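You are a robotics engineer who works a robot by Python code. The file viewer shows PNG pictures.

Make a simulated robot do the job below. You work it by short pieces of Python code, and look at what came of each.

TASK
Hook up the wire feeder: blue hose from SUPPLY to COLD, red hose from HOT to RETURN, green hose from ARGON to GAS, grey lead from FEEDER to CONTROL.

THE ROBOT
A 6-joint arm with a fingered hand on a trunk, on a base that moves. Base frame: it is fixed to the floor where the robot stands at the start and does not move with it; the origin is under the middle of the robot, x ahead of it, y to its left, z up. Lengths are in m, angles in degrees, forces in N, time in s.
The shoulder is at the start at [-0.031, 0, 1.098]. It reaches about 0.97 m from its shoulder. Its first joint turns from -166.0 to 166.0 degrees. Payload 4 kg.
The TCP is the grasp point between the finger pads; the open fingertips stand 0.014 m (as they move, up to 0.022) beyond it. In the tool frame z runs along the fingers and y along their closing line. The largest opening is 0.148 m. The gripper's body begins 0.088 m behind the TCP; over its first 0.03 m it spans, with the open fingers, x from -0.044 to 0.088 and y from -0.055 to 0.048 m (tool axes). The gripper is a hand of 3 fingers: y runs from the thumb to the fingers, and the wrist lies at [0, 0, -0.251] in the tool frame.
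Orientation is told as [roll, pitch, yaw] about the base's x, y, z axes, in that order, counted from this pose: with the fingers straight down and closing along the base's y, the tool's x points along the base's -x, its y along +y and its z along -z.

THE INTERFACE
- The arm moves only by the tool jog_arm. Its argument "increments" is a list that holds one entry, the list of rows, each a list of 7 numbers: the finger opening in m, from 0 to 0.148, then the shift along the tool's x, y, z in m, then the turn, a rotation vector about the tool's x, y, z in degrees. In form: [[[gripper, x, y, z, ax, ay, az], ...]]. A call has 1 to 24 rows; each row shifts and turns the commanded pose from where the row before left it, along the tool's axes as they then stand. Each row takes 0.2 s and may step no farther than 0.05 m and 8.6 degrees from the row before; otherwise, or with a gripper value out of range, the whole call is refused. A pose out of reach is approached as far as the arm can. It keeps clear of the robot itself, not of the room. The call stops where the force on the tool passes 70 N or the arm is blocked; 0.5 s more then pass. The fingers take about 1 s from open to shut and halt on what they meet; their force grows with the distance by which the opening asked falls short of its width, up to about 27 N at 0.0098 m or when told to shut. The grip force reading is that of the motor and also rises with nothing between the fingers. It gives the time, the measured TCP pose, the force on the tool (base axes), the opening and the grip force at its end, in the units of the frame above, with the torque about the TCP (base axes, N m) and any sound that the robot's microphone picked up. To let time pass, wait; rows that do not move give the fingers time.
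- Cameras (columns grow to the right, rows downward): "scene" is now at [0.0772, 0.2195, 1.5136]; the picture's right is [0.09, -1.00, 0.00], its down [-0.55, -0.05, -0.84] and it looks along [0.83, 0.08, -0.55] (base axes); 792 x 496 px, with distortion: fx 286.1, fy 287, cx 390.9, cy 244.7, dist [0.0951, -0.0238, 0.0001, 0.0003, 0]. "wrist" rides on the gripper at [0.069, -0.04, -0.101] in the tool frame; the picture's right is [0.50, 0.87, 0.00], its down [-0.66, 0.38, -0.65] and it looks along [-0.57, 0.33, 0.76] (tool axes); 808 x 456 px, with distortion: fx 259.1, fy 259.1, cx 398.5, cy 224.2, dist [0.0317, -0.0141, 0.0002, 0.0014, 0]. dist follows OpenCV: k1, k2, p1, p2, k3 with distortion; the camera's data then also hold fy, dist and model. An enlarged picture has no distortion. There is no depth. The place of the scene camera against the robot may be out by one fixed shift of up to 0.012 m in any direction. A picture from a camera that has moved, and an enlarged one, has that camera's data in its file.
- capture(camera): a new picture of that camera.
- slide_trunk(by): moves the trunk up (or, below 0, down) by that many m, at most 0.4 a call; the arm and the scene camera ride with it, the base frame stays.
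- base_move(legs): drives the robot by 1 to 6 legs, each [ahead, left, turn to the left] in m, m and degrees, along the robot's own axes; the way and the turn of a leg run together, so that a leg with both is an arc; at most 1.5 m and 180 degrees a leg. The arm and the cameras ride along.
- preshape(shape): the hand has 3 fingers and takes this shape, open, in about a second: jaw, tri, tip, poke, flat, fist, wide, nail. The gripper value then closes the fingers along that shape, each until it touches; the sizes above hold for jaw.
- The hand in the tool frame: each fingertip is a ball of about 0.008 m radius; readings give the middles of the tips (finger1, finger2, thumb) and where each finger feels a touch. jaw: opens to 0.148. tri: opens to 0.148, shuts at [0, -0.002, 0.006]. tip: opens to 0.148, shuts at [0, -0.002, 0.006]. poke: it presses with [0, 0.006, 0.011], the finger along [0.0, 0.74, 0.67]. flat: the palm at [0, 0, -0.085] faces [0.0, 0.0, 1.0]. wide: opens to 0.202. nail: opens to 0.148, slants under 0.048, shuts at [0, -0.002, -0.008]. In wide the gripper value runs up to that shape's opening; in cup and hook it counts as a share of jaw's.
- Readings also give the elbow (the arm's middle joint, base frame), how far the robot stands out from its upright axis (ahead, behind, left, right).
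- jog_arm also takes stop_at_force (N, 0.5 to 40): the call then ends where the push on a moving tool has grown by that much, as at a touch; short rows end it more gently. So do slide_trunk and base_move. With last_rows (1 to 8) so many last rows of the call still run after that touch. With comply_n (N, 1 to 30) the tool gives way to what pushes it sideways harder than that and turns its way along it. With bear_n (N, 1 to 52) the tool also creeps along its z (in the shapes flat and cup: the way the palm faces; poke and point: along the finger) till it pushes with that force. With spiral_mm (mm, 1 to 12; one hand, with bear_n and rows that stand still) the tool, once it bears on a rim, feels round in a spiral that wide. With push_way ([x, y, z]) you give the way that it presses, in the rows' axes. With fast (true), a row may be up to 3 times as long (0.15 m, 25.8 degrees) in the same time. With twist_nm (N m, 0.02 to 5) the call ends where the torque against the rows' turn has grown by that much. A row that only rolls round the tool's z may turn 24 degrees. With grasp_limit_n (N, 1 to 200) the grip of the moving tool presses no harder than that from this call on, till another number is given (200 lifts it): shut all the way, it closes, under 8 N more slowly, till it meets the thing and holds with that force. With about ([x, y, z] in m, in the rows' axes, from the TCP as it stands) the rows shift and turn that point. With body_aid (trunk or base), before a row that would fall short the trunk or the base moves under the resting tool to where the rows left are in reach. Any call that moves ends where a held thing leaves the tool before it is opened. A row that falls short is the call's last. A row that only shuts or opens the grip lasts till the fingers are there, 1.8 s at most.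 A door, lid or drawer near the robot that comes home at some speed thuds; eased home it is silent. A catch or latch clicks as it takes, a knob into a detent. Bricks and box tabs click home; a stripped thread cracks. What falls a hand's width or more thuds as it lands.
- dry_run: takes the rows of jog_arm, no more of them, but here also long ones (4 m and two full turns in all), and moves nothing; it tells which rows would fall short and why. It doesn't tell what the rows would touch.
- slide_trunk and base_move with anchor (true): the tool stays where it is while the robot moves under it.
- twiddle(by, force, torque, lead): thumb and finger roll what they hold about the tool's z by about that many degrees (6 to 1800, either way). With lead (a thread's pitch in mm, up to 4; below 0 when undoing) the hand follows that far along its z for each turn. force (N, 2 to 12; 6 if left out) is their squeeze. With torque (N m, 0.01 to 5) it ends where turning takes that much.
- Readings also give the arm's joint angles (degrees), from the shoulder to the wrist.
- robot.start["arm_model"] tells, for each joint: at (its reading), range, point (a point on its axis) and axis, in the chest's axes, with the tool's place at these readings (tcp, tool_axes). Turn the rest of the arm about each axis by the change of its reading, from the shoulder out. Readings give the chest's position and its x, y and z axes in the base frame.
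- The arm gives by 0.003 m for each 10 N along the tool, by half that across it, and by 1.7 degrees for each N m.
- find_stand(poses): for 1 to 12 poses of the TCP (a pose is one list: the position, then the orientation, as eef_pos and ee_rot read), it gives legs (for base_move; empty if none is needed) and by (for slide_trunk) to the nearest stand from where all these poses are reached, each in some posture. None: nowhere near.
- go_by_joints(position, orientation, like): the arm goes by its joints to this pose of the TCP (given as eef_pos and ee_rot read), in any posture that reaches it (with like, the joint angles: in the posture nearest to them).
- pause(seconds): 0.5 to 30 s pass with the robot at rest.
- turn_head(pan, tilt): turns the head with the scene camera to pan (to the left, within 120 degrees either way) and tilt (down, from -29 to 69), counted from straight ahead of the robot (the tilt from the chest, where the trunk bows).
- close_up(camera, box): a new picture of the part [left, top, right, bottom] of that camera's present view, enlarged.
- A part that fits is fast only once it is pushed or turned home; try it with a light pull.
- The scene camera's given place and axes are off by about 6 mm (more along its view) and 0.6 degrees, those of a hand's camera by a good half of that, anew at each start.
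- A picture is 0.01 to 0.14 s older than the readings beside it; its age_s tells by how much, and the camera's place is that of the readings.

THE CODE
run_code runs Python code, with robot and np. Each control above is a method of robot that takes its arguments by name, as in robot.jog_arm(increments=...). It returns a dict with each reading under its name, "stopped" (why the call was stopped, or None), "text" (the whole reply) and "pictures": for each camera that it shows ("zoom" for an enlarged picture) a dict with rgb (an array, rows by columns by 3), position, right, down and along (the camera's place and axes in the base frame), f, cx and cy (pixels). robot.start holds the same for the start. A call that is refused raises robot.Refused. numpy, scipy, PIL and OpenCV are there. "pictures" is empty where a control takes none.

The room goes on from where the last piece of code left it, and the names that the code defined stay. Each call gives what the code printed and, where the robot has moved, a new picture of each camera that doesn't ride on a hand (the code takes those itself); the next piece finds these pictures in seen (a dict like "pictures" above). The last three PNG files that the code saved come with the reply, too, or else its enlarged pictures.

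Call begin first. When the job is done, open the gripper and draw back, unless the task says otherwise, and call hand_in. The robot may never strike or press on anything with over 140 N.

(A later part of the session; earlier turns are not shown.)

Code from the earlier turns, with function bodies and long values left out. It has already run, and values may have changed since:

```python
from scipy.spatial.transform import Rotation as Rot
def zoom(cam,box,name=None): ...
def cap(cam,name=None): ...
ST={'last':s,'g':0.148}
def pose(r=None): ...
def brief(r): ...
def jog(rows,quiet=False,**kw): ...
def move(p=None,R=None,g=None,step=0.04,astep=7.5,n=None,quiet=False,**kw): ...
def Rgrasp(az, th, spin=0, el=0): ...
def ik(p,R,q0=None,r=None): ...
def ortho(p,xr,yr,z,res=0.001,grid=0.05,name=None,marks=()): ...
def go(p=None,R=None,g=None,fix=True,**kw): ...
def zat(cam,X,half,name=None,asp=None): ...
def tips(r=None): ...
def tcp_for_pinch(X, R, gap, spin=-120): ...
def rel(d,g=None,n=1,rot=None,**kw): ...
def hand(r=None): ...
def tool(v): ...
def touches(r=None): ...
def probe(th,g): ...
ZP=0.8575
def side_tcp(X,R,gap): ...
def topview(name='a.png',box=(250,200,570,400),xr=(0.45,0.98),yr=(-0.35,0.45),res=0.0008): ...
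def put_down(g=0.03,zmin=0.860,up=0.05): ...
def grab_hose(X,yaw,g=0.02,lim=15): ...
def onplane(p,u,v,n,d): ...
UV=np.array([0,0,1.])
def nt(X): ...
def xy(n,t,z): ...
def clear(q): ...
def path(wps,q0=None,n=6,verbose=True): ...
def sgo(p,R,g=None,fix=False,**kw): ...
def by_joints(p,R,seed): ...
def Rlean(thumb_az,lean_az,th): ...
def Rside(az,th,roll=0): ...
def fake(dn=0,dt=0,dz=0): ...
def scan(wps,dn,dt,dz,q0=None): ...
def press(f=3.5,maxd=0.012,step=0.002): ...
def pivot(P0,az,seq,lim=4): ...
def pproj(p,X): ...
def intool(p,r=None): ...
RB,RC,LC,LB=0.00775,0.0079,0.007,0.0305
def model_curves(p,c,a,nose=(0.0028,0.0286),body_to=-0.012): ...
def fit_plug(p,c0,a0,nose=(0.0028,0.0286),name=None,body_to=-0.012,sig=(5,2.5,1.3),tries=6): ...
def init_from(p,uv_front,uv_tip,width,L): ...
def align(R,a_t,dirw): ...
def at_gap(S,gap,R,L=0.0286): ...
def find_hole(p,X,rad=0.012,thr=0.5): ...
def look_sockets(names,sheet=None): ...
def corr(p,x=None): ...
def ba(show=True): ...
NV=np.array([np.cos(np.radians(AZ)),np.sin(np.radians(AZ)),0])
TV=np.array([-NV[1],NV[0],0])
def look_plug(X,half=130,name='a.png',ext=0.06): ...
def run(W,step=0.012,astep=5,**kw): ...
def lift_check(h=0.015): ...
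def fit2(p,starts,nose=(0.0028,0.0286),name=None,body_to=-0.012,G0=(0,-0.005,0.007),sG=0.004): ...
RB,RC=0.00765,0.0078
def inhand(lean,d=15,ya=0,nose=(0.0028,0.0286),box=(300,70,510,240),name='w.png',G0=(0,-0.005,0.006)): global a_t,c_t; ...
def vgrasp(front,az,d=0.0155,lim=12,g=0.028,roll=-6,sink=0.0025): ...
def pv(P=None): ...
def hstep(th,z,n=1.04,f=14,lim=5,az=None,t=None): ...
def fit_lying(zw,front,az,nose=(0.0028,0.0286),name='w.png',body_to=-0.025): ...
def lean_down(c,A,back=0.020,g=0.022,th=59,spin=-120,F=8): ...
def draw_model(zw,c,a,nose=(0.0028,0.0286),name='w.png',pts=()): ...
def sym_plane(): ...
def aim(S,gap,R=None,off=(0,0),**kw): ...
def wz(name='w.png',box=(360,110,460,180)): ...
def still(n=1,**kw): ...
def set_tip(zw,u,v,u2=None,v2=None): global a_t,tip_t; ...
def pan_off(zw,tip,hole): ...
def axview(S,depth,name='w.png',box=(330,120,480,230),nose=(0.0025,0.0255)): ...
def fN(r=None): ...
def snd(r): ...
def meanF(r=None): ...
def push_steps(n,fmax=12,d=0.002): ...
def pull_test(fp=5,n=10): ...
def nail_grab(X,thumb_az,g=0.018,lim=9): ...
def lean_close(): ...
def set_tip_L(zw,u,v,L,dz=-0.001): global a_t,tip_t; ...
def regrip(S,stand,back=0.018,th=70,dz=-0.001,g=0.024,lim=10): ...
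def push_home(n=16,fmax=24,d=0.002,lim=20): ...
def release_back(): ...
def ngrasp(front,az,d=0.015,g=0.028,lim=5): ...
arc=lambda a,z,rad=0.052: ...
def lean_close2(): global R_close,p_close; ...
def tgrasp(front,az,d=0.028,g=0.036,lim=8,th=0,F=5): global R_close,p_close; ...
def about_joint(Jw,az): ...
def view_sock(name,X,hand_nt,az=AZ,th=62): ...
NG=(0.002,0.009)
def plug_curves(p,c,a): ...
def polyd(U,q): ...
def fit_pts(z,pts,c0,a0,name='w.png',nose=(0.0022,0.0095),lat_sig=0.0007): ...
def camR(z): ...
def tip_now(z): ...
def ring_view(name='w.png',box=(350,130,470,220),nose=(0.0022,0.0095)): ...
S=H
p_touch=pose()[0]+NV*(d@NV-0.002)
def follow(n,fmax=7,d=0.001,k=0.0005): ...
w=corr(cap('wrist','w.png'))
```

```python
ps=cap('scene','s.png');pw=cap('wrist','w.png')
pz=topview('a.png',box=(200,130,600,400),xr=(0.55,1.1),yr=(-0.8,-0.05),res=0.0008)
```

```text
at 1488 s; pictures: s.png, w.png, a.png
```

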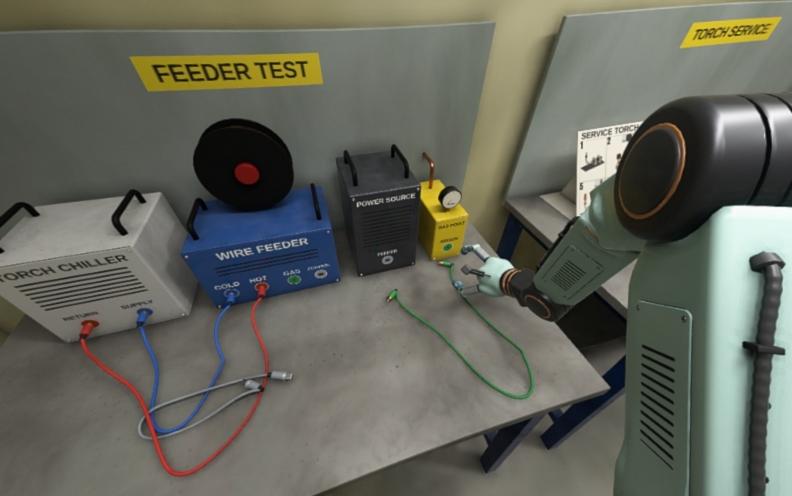

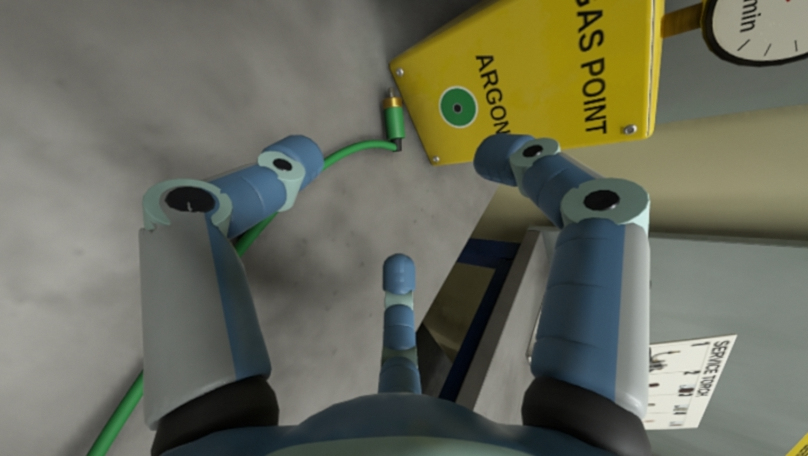

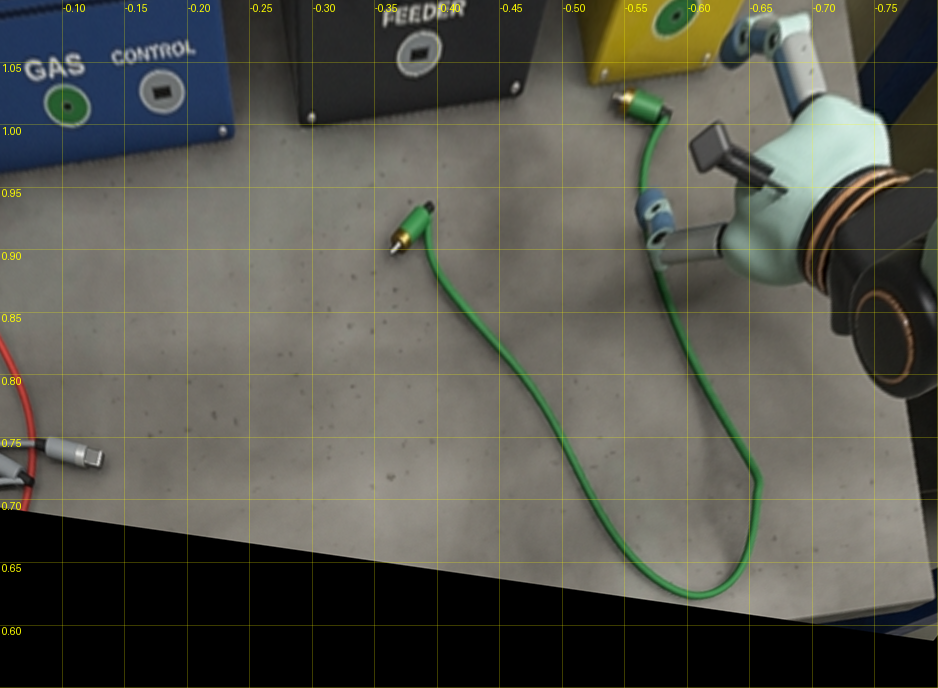

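```python
pw=corr(cap('wrist'))
ortho(pw,(0.78,1.06),(-0.70,-0.44),0.8525,0.0004,0.02,'a.png')
print(RC,RB,LC)
for th in(35,45,55):
    R=Rgrasp(5,th,-120)
    print(th);path([([0.93,-0.56,0.88],R),([0.84,-0.565,0.865],R),([0.80,-0.565,0.865],R)])
```

```text
0.0078 0.00765 0.007
35
[ 0.93 -0.56  0.88] [ 16.  28. 116. -56. -12. 105.] err 0.000 min|J6| 12 clear 0.076 
[ 0.84  -0.565  0.865] [ 19.  24. 132. -33. -22.  79.] err 0.000 min|J6| 14 clear 0.061 
[ 0.8   -0.565  0.865] [ 20.  22. 139. -30. -26.  74.] err 0.000 min|J6| 23 clear 0.061 
45
[ 0.93 -0.56  0.88] [ 17.  30. 122. -28. -27.  77.] err 0.000 min|J6| 27 clear 0.063 
[ 0.84  -0.565  0.865] [ 20.  27. 137. -24. -39.  68.] err 0.000 min|J6| 29 clear 0.048 
[ 0.8   -0.565  0.865] [ 22.  26. 144. -24. -45.  65.] err 0.000 min|J6| 40 clear 0.048 
55
[ 0.93 -0.56  0.88] [ 18.  33. 126. -21. -44.  69.] err 0.000 min|J6| 44 clear 0.049 
[ 0.84  -0.565  0.865] [ 22.  33. 141. -21. -58.  63.] err 0.000 min|J6| 46 clear 0.034 
[ 0.8   -0.565  0.865] [ 24.  33. 147. -22. -64.  60.] err 0.000 min|J6| 59 clear 0.034
at 1488 s; pictures: a.png
```

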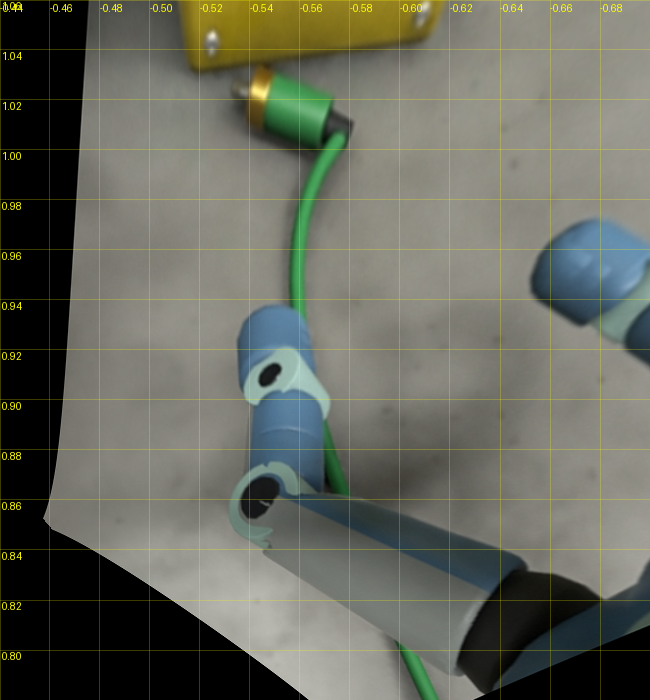

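```python
R=Rgrasp(10,47,-120)
r=jog([[0.0,0,0,0,0,0,0]]*4,grasp_limit_n=10,quiet=True)
X=np.array([0.915,-0.563,0.8605]);T=tcp_for_pinch(X,R,0.0)
sgo(T+[0,0,0.025],R,0.0,fix=True);print(tips())
zw=look_plug(X+[0.03,0,0],half=200,ext=0.08)
```

```text
t 1492.9 pos [0.9121, -0.5635, 0.8935] rot [28.0, 39.5, -130.0] F [0.1, 0.0, -0.9] T [0.02, 0.03, 0.01] gap 0.0 gf 10.0 J [20.4, 27.6, 0.0, 125.1, -37.9, -32.1, 79.5]  
[[ 0.9212 -0.5628  0.8945]
 [ 0.9157 -0.5691  0.8868]
 [ 0.9139 -0.5593  0.8876]]
at 1493 s; pictures: scene, w.png, a.png
```

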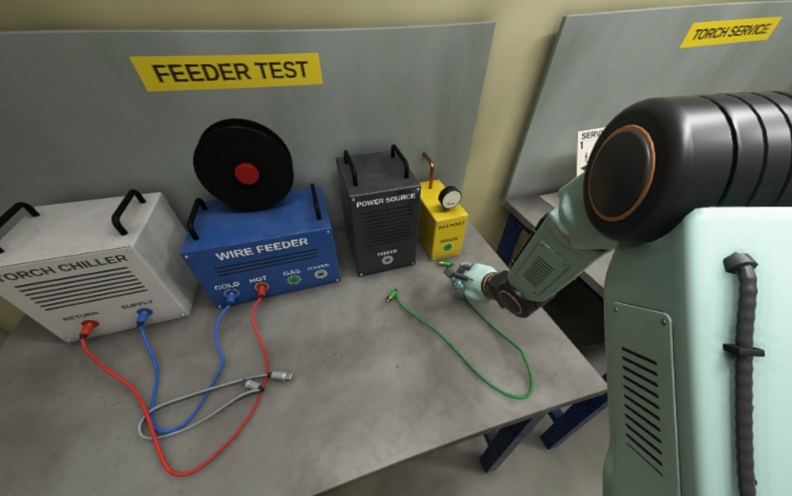

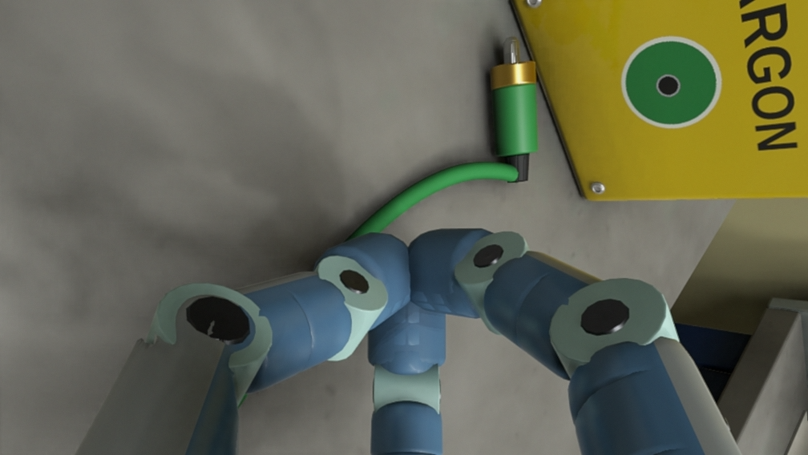

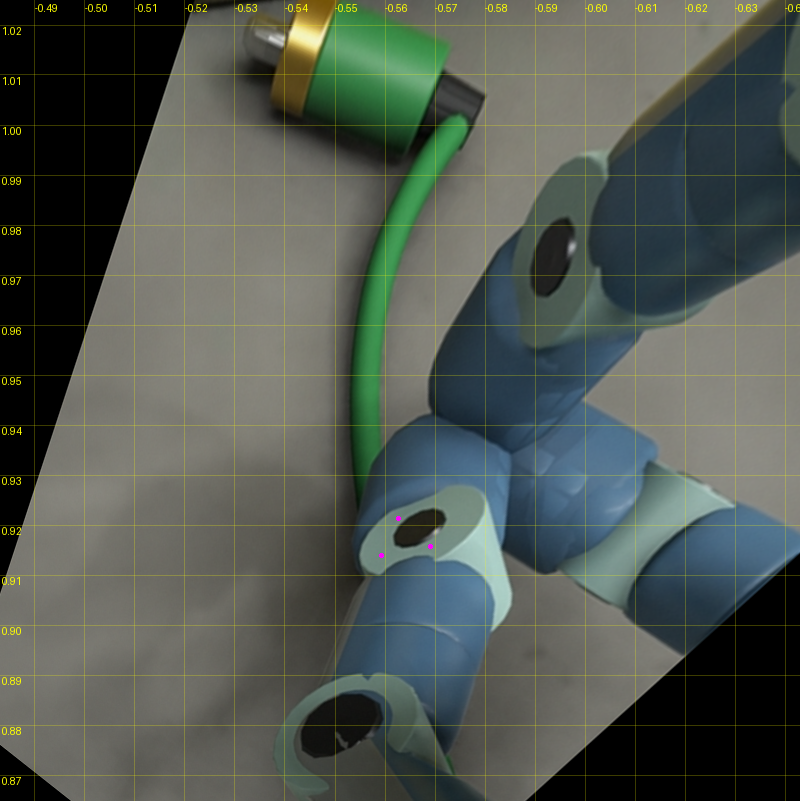

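```python
X=np.array([0.918,-0.5595,0.8605]);T=tcp_for_pinch(X,R,0.0)
go(T+[0,0,0.012],R,0.0)
r=move(T+[0,0,-0.008],R,0.0,step=0.003,stop_at_force=3);print(tips());hand()
r=still(2);
p0,_=pose()
r=rel([-0.04,-0.003,0],n=8);print(tips())
zw=corr(cap('wrist','w.png'))
```

```text
t 1494.2 pos [0.9157, -0.561, 0.8779] rot [28.0, 39.5, -130.1] F [-0.2, 0.1, 0.4] T [0.01, 0.02, 0.0] gap 0.0 gf 10.0 J [19.8, 30.1, 0.0, 124.1, -35.8, -33.0, 77.6]  
t 1496.1 pos [0.9165, -0.5607, 0.8682] rot [28.3, 38.9, -129.7] F [-0.7, 0.6, 1.0] T [-0.02, 0.0, -0.03] gap 0.0 gf 9.8 J [19.4, 31.5, 0.0, 123.8, -33.6, -33.7, 75.3] STOP: stopped in row 7: the force on the tool changed by as much as was asked; the commanded pose now lies on the row's line, as far along as the tool got
[[ 0.9264 -0.5601  0.8703]
 [ 0.921  -0.5667  0.8621]
 [ 0.9182 -0.5566  0.8623]]
tips [[0.0066, 0.0051, 0.0058], [-0.0052, 0.0047, 0.0067], [-0.0004, -0.0046, 0.0058]] touch []
t 1496.6 pos [0.9176, -0.5601, 0.8681] rot [28.3, 38.9, -129.7] F [-0.7, 1.1, 2.3] T [-0.01, -0.01, -0.02] gap 0.0 gf 10.1 J [19.5, 31.6, 0.0, 123.6, -33.9, -33.7, 75.5]  
t 1498.8 pos [0.8783, -0.5638, 0.8683] rot [28.5, 38.9, -129.8] F [-0.1, -1.1, 2.9] T [-0.02, -0.03, 0.04] gap 0.0 gf 9.8 J [21.4, 29.6, 0.0, 130.7, -32.5, -38.4, 71.7]  
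[[ 0.8882 -0.5632  0.8704]
 [ 0.8828 -0.5698  0.8622]
 [ 0.8801 -0.5597  0.8624]]
at 1499 s; pictures: scene, w.png
```

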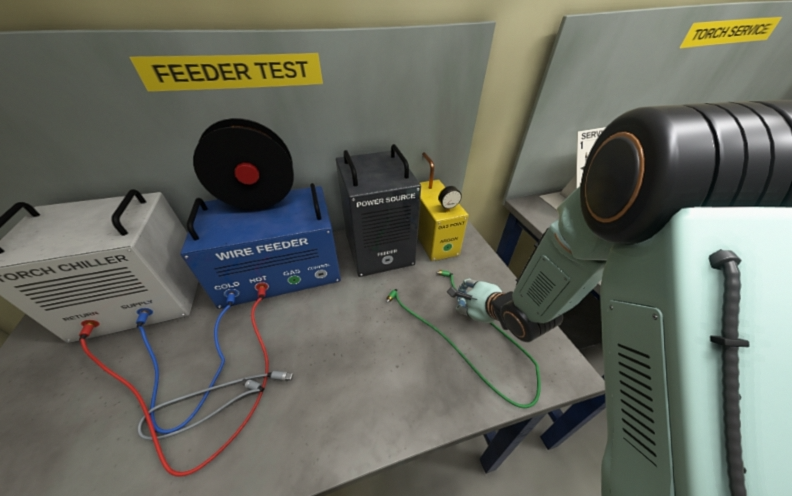

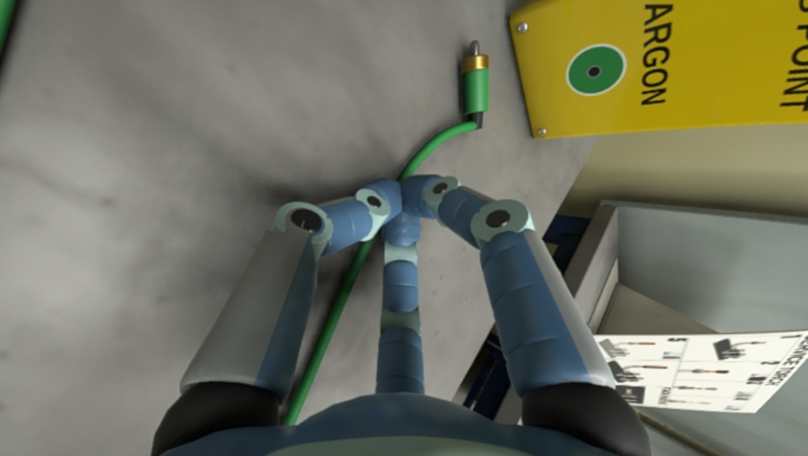

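```python
r=rel([-0.04,0.0,0],n=8)
r=rel([0,0,0.03],n=5)
zw=look_plug([0.935,-0.555],half=130,ext=0.07)
```

```text
t 1500.7 pos [0.8387, -0.5637, 0.8683] rot [28.4, 39.2, -129.8] F [1.7, -0.6, 2.4] T [0.02, -0.05, -0.03] gap 0.0 gf 9.4 J [22.9, 27.9, 0.0, 137.4, -31.4, -42.9, 68.2]  
t 1502.7 pos [0.8398, -0.5629, 0.897] rot [28.4, 38.9, -129.8] F [0.0, 0.0, -0.3] T [0.0, -0.01, -0.01] gap 0.0 gf 9.9 J [23.2, 22.5, 0.0, 138.0, -34.9, -38.8, 72.5]
at 1503 s; pictures: scene, w.png, a.png
```

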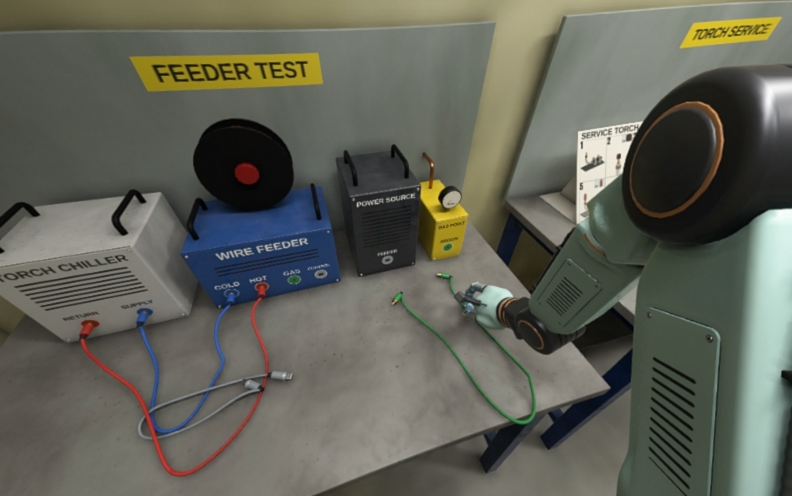

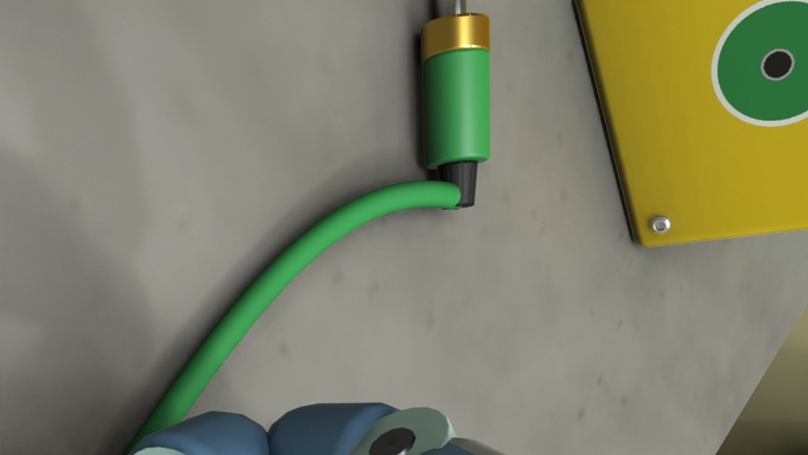

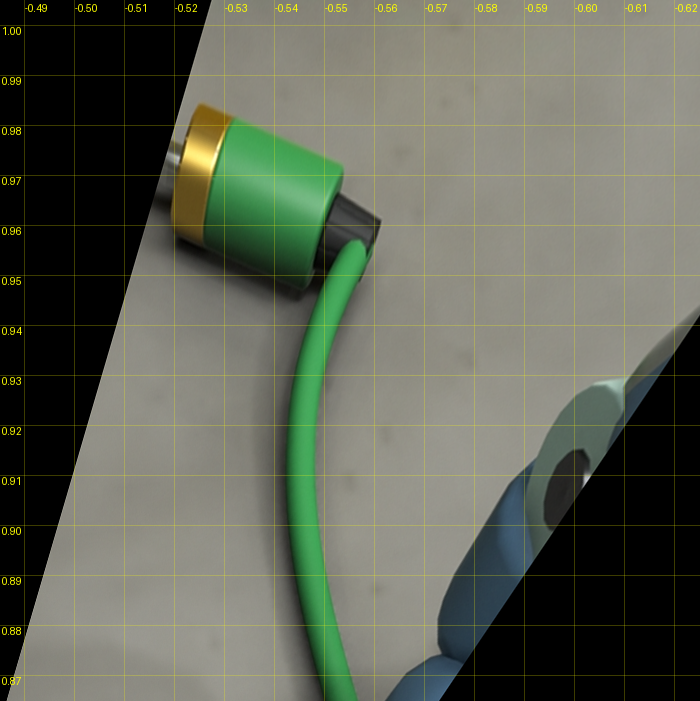

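```python
g=0.013;R=Rgrasp(10,50,-120)
J0=np.array([0.956,-0.558,0.8595])
def arcpt(th,J0=J0,r=0.029):
    t=np.radians(th);return J0+r*np.array([np.cos(t),np.sin(t),0])+0.0158*np.array([-np.sin(t),np.cos(t),0])
still(1,quiet=True)
r=jog([[g,0,0,0,0,0,0]]*3,quiet=True)
tl=np.array(r['fingertips'][1]);print(r['fingertips'],tips())
T=arcpt(88)-R@tl
sgo(T+[0,0,0.02],R,g,fix=True)
zw=look_plug([0.96,-0.54],half=150,ext=0.06);print(tips())
```

```text
[[0.013, 0.0064, 0.0064], [-0.0123, 0.0075, 0.0056], [0.0005, -0.0144, 0.0058]] [[ 0.8535 -0.5593  0.9031]
 [ 0.8408 -0.5754  0.8881]
 [ 0.8367 -0.5504  0.8879]]
t 1506.1 pos [0.9373, -0.5178, 0.8891] rot [30.9, 41.9, -128.1] F [-0.6, -0.5, 0.1] T [0.02, 0.01, -0.02] gap 0.0132 gf 0.0 J [13.7, 30.1, 0.0, 123.3, -25.8, -34.1, 72.7]  
[[ 0.9511 -0.5144  0.8961]
 [ 0.9394 -0.5302  0.8802]
 [ 0.9352 -0.5052  0.8802]]
at 1506 s; pictures: scene, w.png, a.png
```

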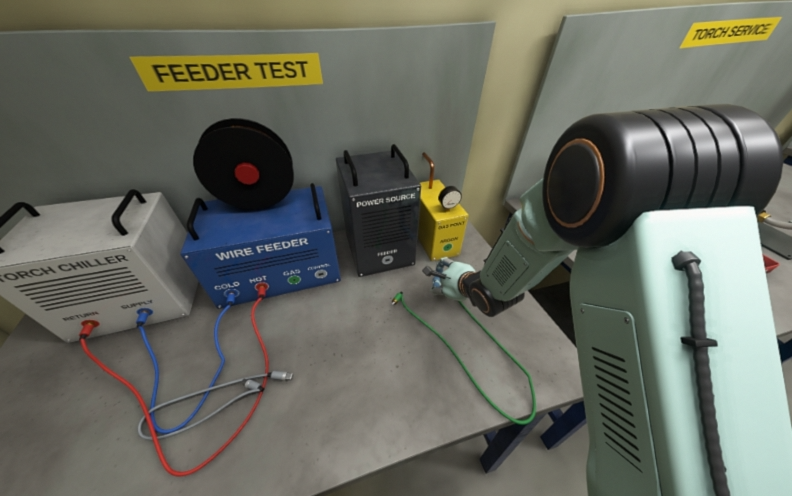

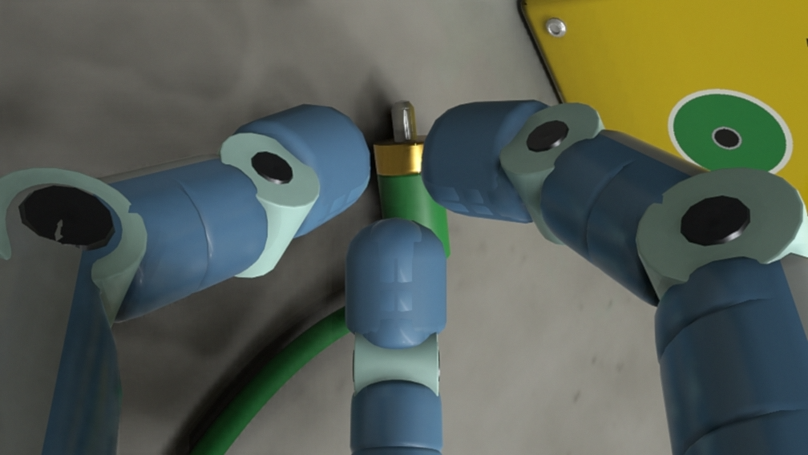

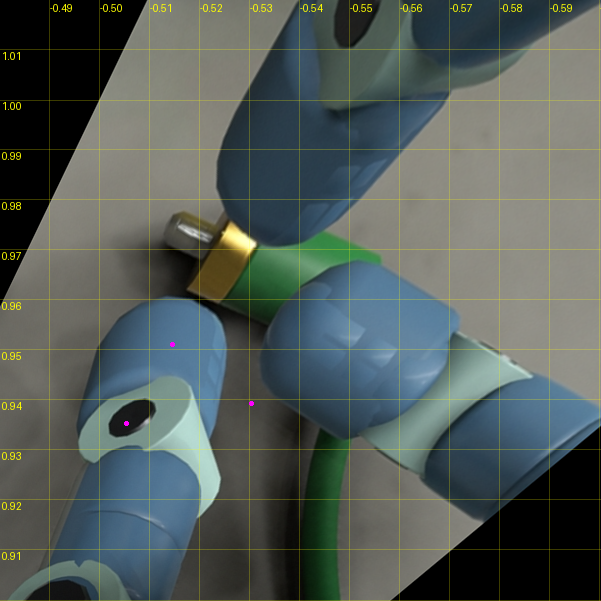

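```python
J0=np.array([0.955,-0.557,0.8605])
r=move(arcpt(86,J0,0.031)-R@tl,R,g,step=0.004,stop_at_force=3);print(tips())
for th in(70,55,40):
    r=move(arcpt(th,J0,0.031)-R@tl,R,g,step=0.003,stop_at_force=3,quiet=True)
    if r['stopped']: break
brief(r)
zw=look_plug([0.975,-0.545],half=150,ext=0.06);print(tips())
```

```text
t 1507.9 pos [0.94, -0.5125, 0.8702] rot [30.8, 41.2, -128.3] F [0.0, -0.5, 0.2] T [-0.07, -0.03, 0.02] gap 0.0139 gf 0.1 J [12.9, 32.8, 0.0, 122.3, -23.4, -35.0, 70.5]  
[[ 0.9539 -0.5091  0.8771]
 [ 0.942  -0.5255  0.861 ]
 [ 0.9379 -0.5     0.8612]]
t 1512.2 pos [0.9658, -0.5141, 0.8701] rot [31.1, 41.6, -128.1] F [-0.7, 1.4, 2.9] T [-0.09, 0.04, -0.05] gap 0.0132 gf 0.1 J [12.6, 34.8, 0.0, 117.5, -24.5, -32.9, 72.4]  
[[ 0.9796 -0.5107  0.8771]
 [ 0.9678 -0.5264  0.8611]
 [ 0.9638 -0.5016  0.8612]]
at 1514 s; pictures: scene, w.png, a.png
```

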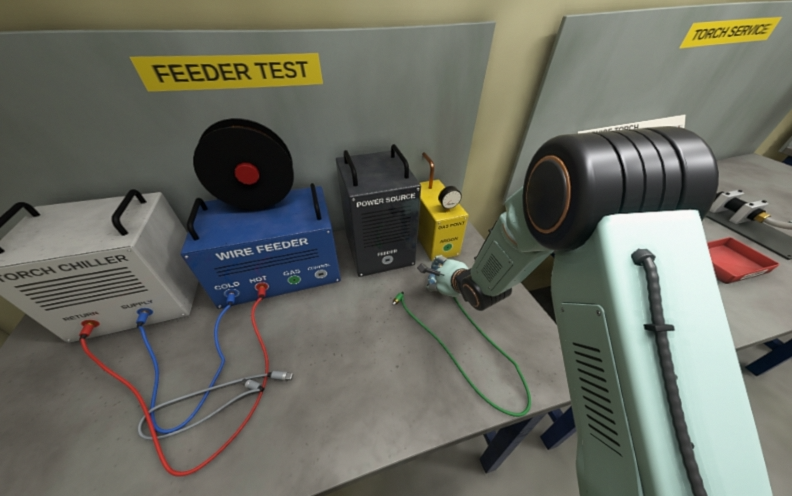

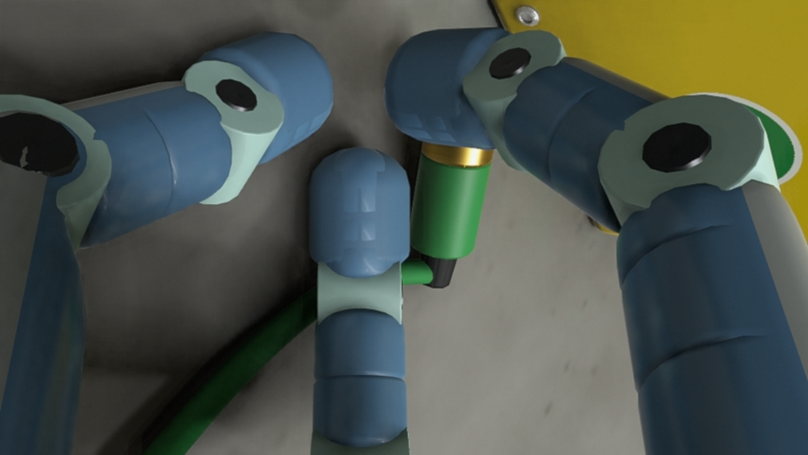

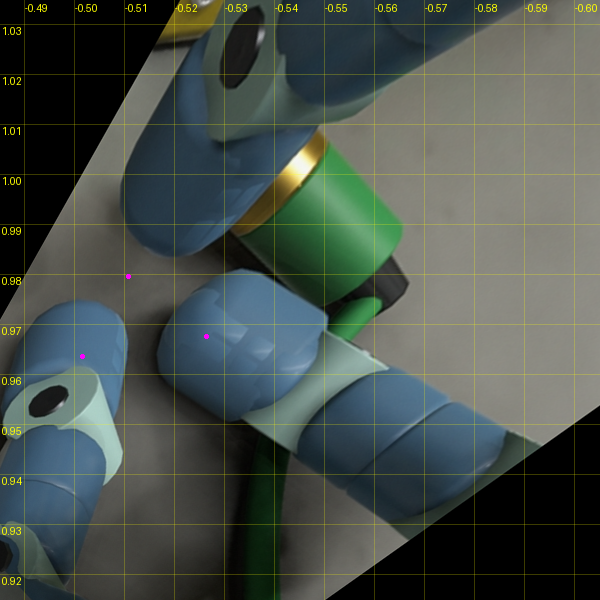

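```python
r=rel([-0.004,0,0.02],n=5)
R=Rgrasp(35,54,-120)
sgo([0.945,-0.575,0.90],R,0.04,fix=True)
zw=look_plug([0.99,-0.55],half=130,ext=0.06)
```

```text
t 1518.5 pos [0.9631, -0.514, 0.887] rot [31.1, 41.7, -128.1] F [0.2, 1.2, 0.4] T [0.0, 0.02, -0.02] gap 0.0134 gf 0.1 J [12.9, 31.9, 0.0, 118.6, -26.3, -31.5, 74.2]  
t 1520.4 pos [0.9469, -0.5747, 0.9004] rot [34.4, 44.4, -100.7] F [0.6, -0.6, -0.1] T [0.05, 0.04, 0.01] gap 0.0398 gf 0.0 J [30.0, 36.5, 0.0, 109.5, -78.2, -47.8, 93.6]
at 1520 s; pictures: scene, w.png, a.png
```

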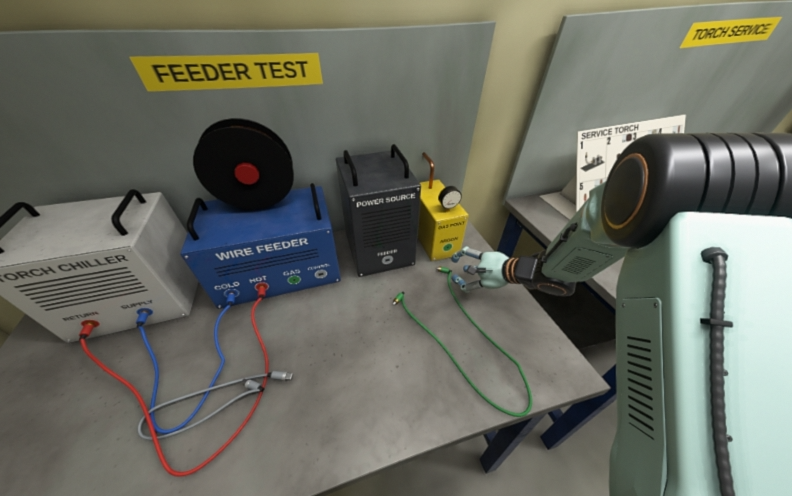

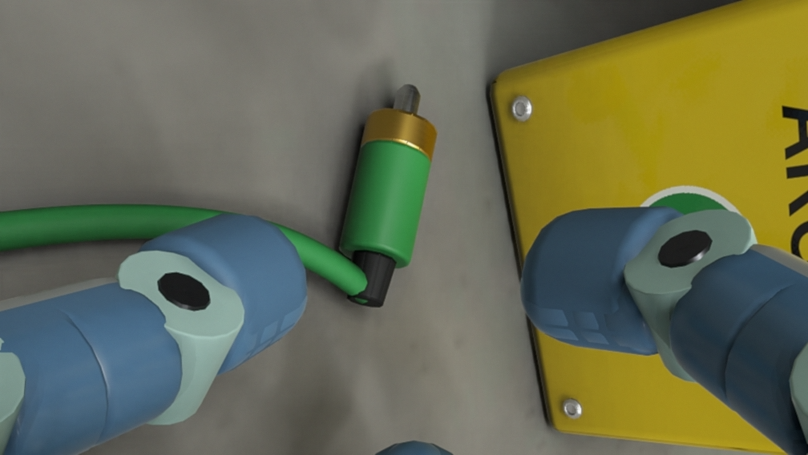

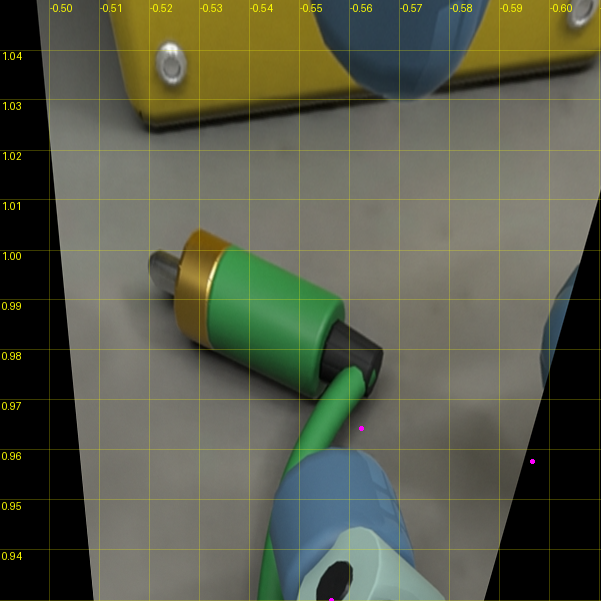

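```python
c,A=fit_lying(zw,[0.992,-0.528],63,nose=NG)
def hand_pts(T,R,g):
    r=g/2+0.008;P={}
    for nm,ang in(('f1',30),('f2',150),('th',270)):
        e=np.array([np.cos(np.radians(ang)),np.sin(np.radians(ang)),0])
        P[nm]=T+R@(e*r+[0,0,0.006]);P[nm+'k']=T+R@(e*(r+0.035)+[0,0,-0.04])
    P['cam']=T+R@np.array([0.069,-0.04,-0.101]);P['wrist']=T+R@np.array([0,0,-0.251]);return P
for az,th in((60,42),(50,42),(40,45),(10,56)):
    R=Rgrasp(az,th,-120);a=np.array([np.cos(np.radians(A)),np.sin(np.radians(A)),0])
    T=tcp_for_pinch(np.array([c[0],c[1],0.8585])-0.02*a,R,0.024)
    print(az,th,{k:np.round(nt(v),3).tolist() for k,v in hand_pts(T,R,0.024).items()});path([(T,R)])
```

```text
front [ 0.9931 -0.5285  0.8576] az 64.5 fit -1.04
60 42 {'f1': [0.911, -0.662, 0.879], 'f1k': [0.909, -0.666, 0.936], 'f2': [0.911, -0.69, 0.858], 'f2k': [0.908, -0.744, 0.881], 'th': [0.884, -0.669, 0.858], 'thk': [0.833, -0.685, 0.881], 'cam': [0.822, -0.664, 0.971], 'wrist': [0.796, -0.809, 1.056]}
[ 0.986 -0.544  0.87 ] [  25.   47.   83. -118.  -53.  118.] err 0.000 min|J6| 47 clear 0.048 
50 42 {'f1': [0.914, -0.665, 0.879], 'f1k': [0.911, -0.668, 0.936], 'f2': [0.909, -0.693, 0.858], 'f2k': [0.897, -0.744, 0.881], 'th': [0.886, -0.667, 0.858], 'thk': [0.833, -0.674, 0.881], 'cam': [0.826, -0.651, 0.971], 'wrist': [0.775, -0.79, 1.056]}
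[ 0.987 -0.544  0.87 ] [  24.   43.   90. -110.  -45.  118.] err 0.000 min|J6| 44 clear 0.057 
40 45 {'f1': [0.916, -0.669, 0.88], 'f1k': [0.909, -0.673, 0.937], 'f2': [0.907, -0.695, 0.858], 'f2k': [0.885, -0.744, 0.879], 'th': [0.889, -0.665, 0.858], 'thk': [0.834, -0.663, 0.879], 'cam': [0.827, -0.642, 0.969], 'wrist': [0.749, -0.772, 1.047]}
[ 0.987 -0.545  0.87 ] [ 24.  41.  97. -94. -40. 111.] err 0.000 min|J6| 40 clear 0.053 
10 56 {'f1': [0.914, -0.679, 0.883], 'f1k': [0.896, -0.68, 0.938], 'f2': [0.898, -0.697, 0.858], 'f2k': [0.851, -0.729, 0.87], 'th': [0.897, -0.662, 0.858], 'thk': [0.848, -0.634, 0.87], 'cam': [0.835, -0.613, 0.96], 'wrist': [0.69, -0.687, 1.011]}
[ 0.985 -0.546  0.87 ] [ 17.  38. 115. -28. -40.  73.] err 0.000 min|J6| 40 clear 0.037
at 1520 s; pictures: w.png
```

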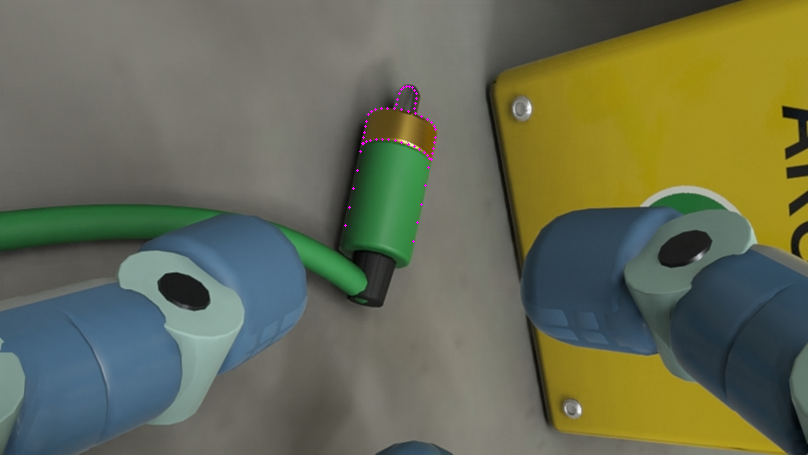

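```python
a=np.array([np.cos(np.radians(A)),np.sin(np.radians(A)),0])
R=Rgrasp(62,42,-120);g=0.024
T=tcp_for_pinch(np.array([c[0],c[1],0.8585])-0.017*a,R,g)
sgo(T+[0,0,0.022],R,g,fix=True)
r=move(T+[0,0,-0.004],R,g,step=0.003,stop_at_force=3);hand();print(tips())
zw=corr(zoom('wrist',(280,60,530,260),'w.png'))
```

```text
t 1521.6 pos [0.9881, -0.5404, 0.8908] rot [23.9, 35.4, -80.2] F [0.7, 0.4, -0.6] T [-0.01, -0.01, 0.01] gap 0.0241 gf 0.0 J [25.2, 45.2, 0.0, 80.9, -121.2, -55.5, 120.6]  
t 1524.0 pos [0.9849, -0.5408, 0.8703] rot [23.9, 35.5, -80.4] F [0.3, -0.8, 0.8] T [-0.03, 0.06, -0.02] gap 0.0247 gf 0.0 J [25.2, 47.0, 0.0, 81.5, -119.6, -54.3, 118.1] STOP: stopped in row 9: the force on the tool changed by as much as was asked; the commanded pose now lies on the row's line, as far along as the tool got
tips [[0.0183, 0.0097, 0.0059], [-0.0175, 0.0099, 0.0057], [0.0001, -0.0193, 0.0065]] touch ['touch: [-, -, [-0.0057, -0.0208, 0.0142]]']
[[ 0.9934 -0.5234  0.8797]
 [ 0.9984 -0.5523  0.8592]
 [ 0.9688 -0.5353  0.8592]]
at 1524 s; pictures: scene, w.png
```

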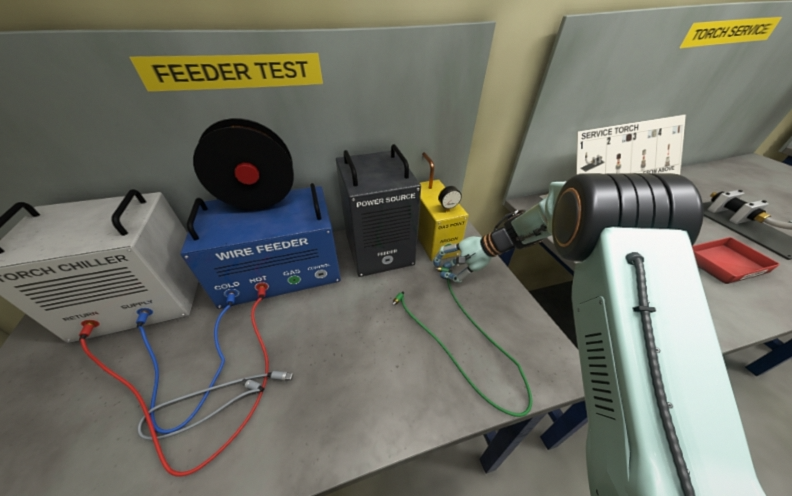

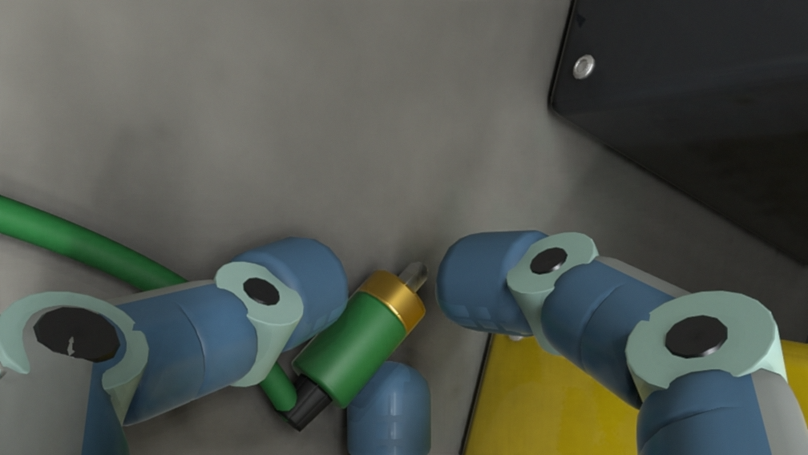

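```python
r=jog([[0.011]+tool([0,0,-0.0005])+[0,0,0]]*3+[[0.011,0,0,0,0,0,0]]*4,grasp_limit_n=5);hand();print(tips())
zw=corr(zoom('wrist',(280,60,530,260),'a.png'))
def turn_about(P,daz,dz=0,dp=(0,0),n=None,**kw):
    p,R=pose();Q=Rot.from_euler('z',daz,degrees=True).as_matrix()
    T=P+Q@(p-P)+[dp[0],dp[1],dz];T[2]=p[2]+dz
    if not path([(T,Q@R)],verbose=False): raise RuntimeError('path')
    return move(T,Q@R,step=0.004,astep=3,n=n,**kw)
m=(tips()[1]+tips()[2])/2
r=turn_about(m,-25,dz=0.0015,dp=(-0.005,-0.005));hand();print(tips())
zw=corr(zoom('wrist',(280,60,530,260),'w.png'))
```

```text
t 1525.9 pos [0.9875, -0.5399, 0.8703] rot [23.9, 35.5, -80.4] F [0.3, 1.3, 0.6] T [0.0, -0.02, 0.02] gap 0.0175 gf 4.7 J [25.1, 47.3, 0.0, 81.1, -119.6, -54.3, 118.2]  
tips [[0.0091, 0.005, 0.003], [-0.014, 0.0086, 0.0046], [0.0005, -0.0157, 0.0056]] touch ['touch: [-, [-0.0109, 0.0031, 0.0055], [-0.0021, -0.0111, 0.0063]]']
[[ 0.9919 -0.5312  0.875 ]
 [ 0.9989 -0.5491  0.8616]
 [ 0.9744 -0.5349  0.8612]]
t 1528.2 pos [0.9824, -0.5477, 0.8717] rot [24.1, 35.5, -105.2] F [0.4, -0.2, -0.5] T [0.0, -0.03, -0.02] gap 0.0172 gf 3.8 J [23.0, 39.4, 0.0, 98.7, -95.7, -35.6, 114.6]  
tips [[0.0091, 0.005, 0.003], [-0.0143, 0.0076, 0.0057], [0.0005, -0.0157, 0.0056]] touch ['touch: [-, [-0.0122, 0.0024, 0.0071], [-0.0044, -0.0111, 0.0059]]']
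[[ 0.99   -0.5417  0.8764]
 [ 0.9886 -0.5602  0.8617]
 [ 0.9726 -0.5377  0.8626]]
at 1528 s; pictures: scene, a.png, w.png
```

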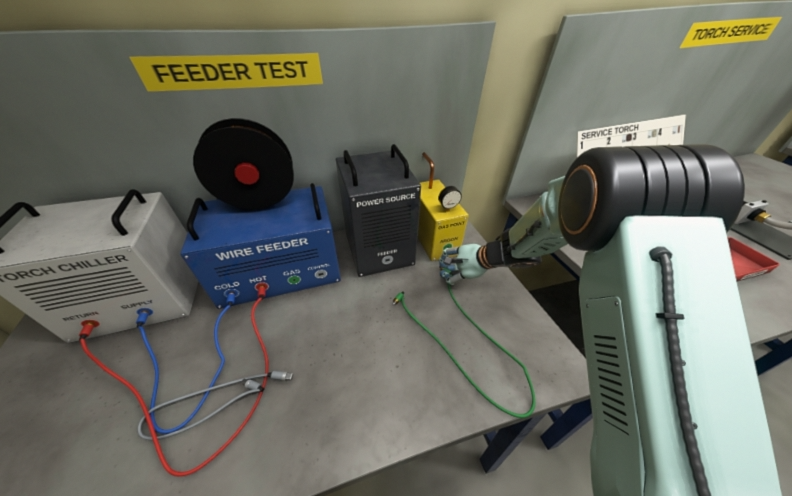

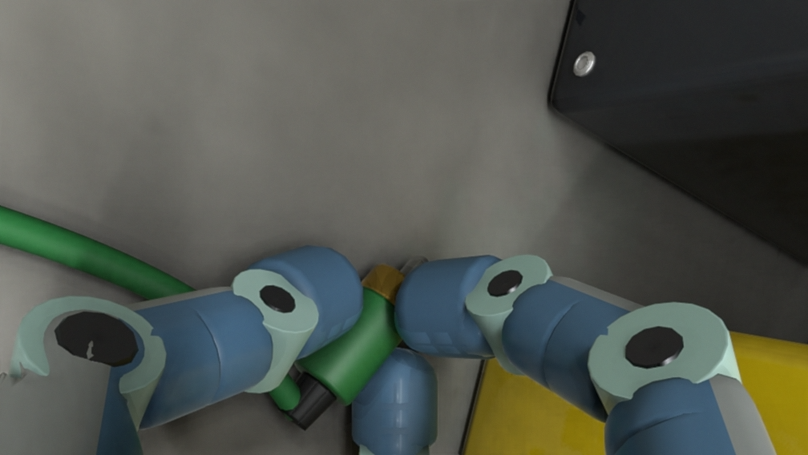

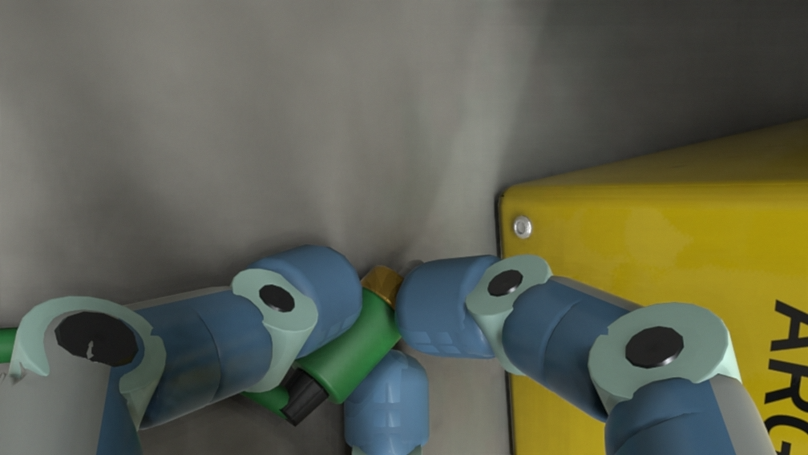

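```python
m=(tips()[1]+tips()[2])/2
r=turn_about(m,-20,dz=0.0,dp=(-0.008,-0.005));hand()
zw=corr(zoom('wrist',(200,60,560,330),'a.png'))
m=(tips()[1]+tips()[2])/2
r=turn_about(m,-20,dz=0.0,dp=(-0.008,-0.005));hand();print(tips())
zw=corr(zoom('wrist',(200,60,560,330),'w.png'))
```

```text
t 1530.1 pos [0.9753, -0.5512, 0.8705] rot [24.2, 35.4, -125.3] F [0.0, -0.5, 0.8] T [-0.01, -0.03, 0.02] gap 0.0179 gf 2.9 J [18.5, 34.9, 0.0, 108.6, -63.4, -23.4, 101.4]  
tips [[0.0097, 0.006, 0.004], [-0.0143, 0.0076, 0.0057], [0.0005, -0.0157, 0.0056]] touch ['touch: [-, [-0.0125, 0.0023, 0.0069], [-0.0039, -0.0107, 0.0059]]']
t 1531.9 pos [0.9666, -0.5567, 0.8704] rot [24.2, 35.5, -145.2] F [0.0, -0.2, -0.4] T [0.0, 0.0, 0.0] gap 0.0179 gf 2.6 J [12.7, 32.7, 0.0, 113.3, -11.2, -17.0, 70.0]  
tips [[0.0097, 0.006, 0.004], [-0.0143, 0.0076, 0.0057], [0.0005, -0.0157, 0.0056]] touch ['touch: [-, [-0.0125, 0.0019, 0.0073], [-0.003, -0.0111, 0.0057]]']
[[ 0.9777 -0.5576  0.8751]
 [ 0.9633 -0.5703  0.8604]
 [ 0.9656 -0.5428  0.8613]]
at 1532 s; pictures: scene, a.png, w.png
```

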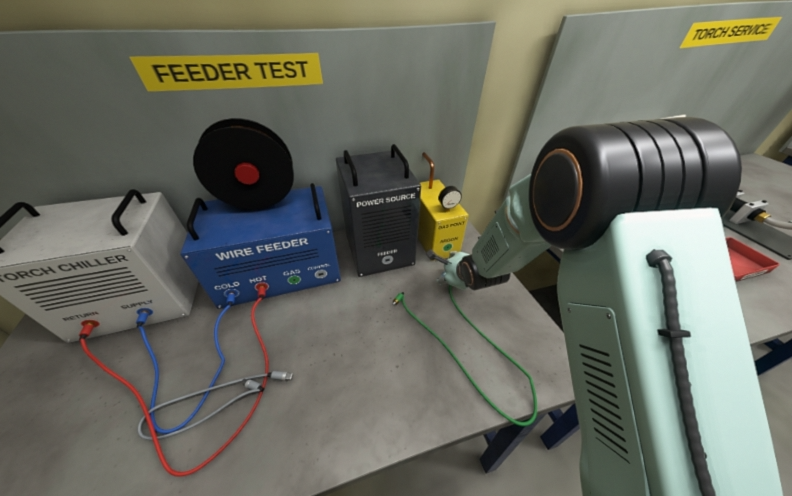

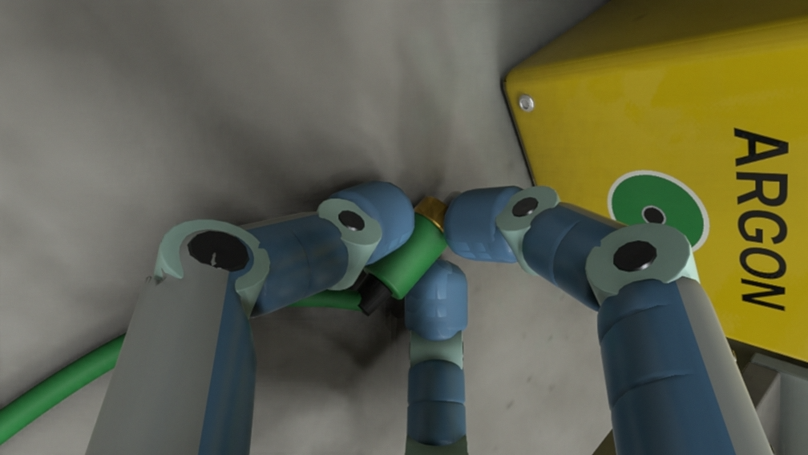

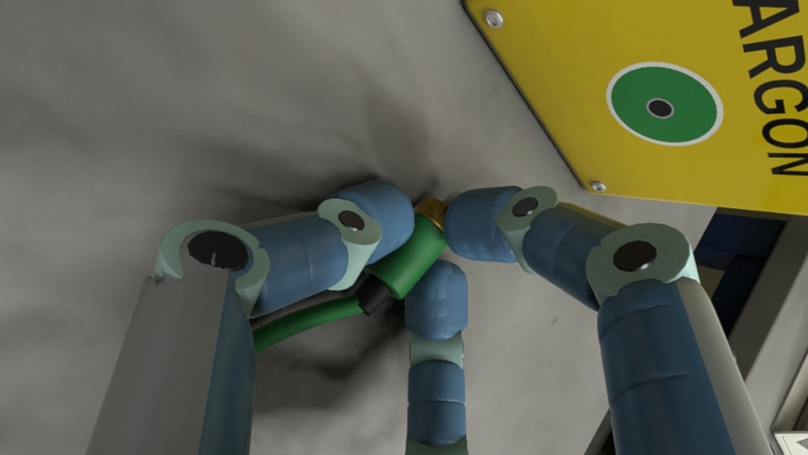

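```python
m=(tips()[1]+tips()[2])/2
g=0.024
r=jog([[g,0,0,0,0,0,0]]*3,quiet=True)
R=Rgrasp(-3,56,-120)
T=tcp_for_pinch(np.array([m[0]-0.003,m[1],0.8615]),R,g)
sgo(T,R,g,step=0.004,astep=3,fix=True);hand();print(tips())
zw=corr(zoom('wrist',(280,60,530,260),'w.png'))
ortho(zw,(0.92,1.02),(-0.61,-0.51),ZP,0.0002,0.01,'a.png',marks=tips())
```

```text
t 1535.5 pos [0.9616, -0.5571, 0.874] rot [36.5, 46.1, -137.1] F [0.0, -0.7, 1.2] T [0.0, 0.04, 0.02] gap 0.0244 gf 0.1 J [12.7, 35.9, 0.0, 120.9, -5.0, -41.8, 64.0]  
tips [[0.0177, 0.0103, 0.0064], [-0.0172, 0.01, 0.0062], [-0.0001, -0.0199, 0.0066]] touch []
[[ 0.9783 -0.5581  0.8874]
 [ 0.9603 -0.5743  0.8623]
 [ 0.9624 -0.5399  0.862 ]]
at 1536 s; pictures: scene, w.png, a.png
```

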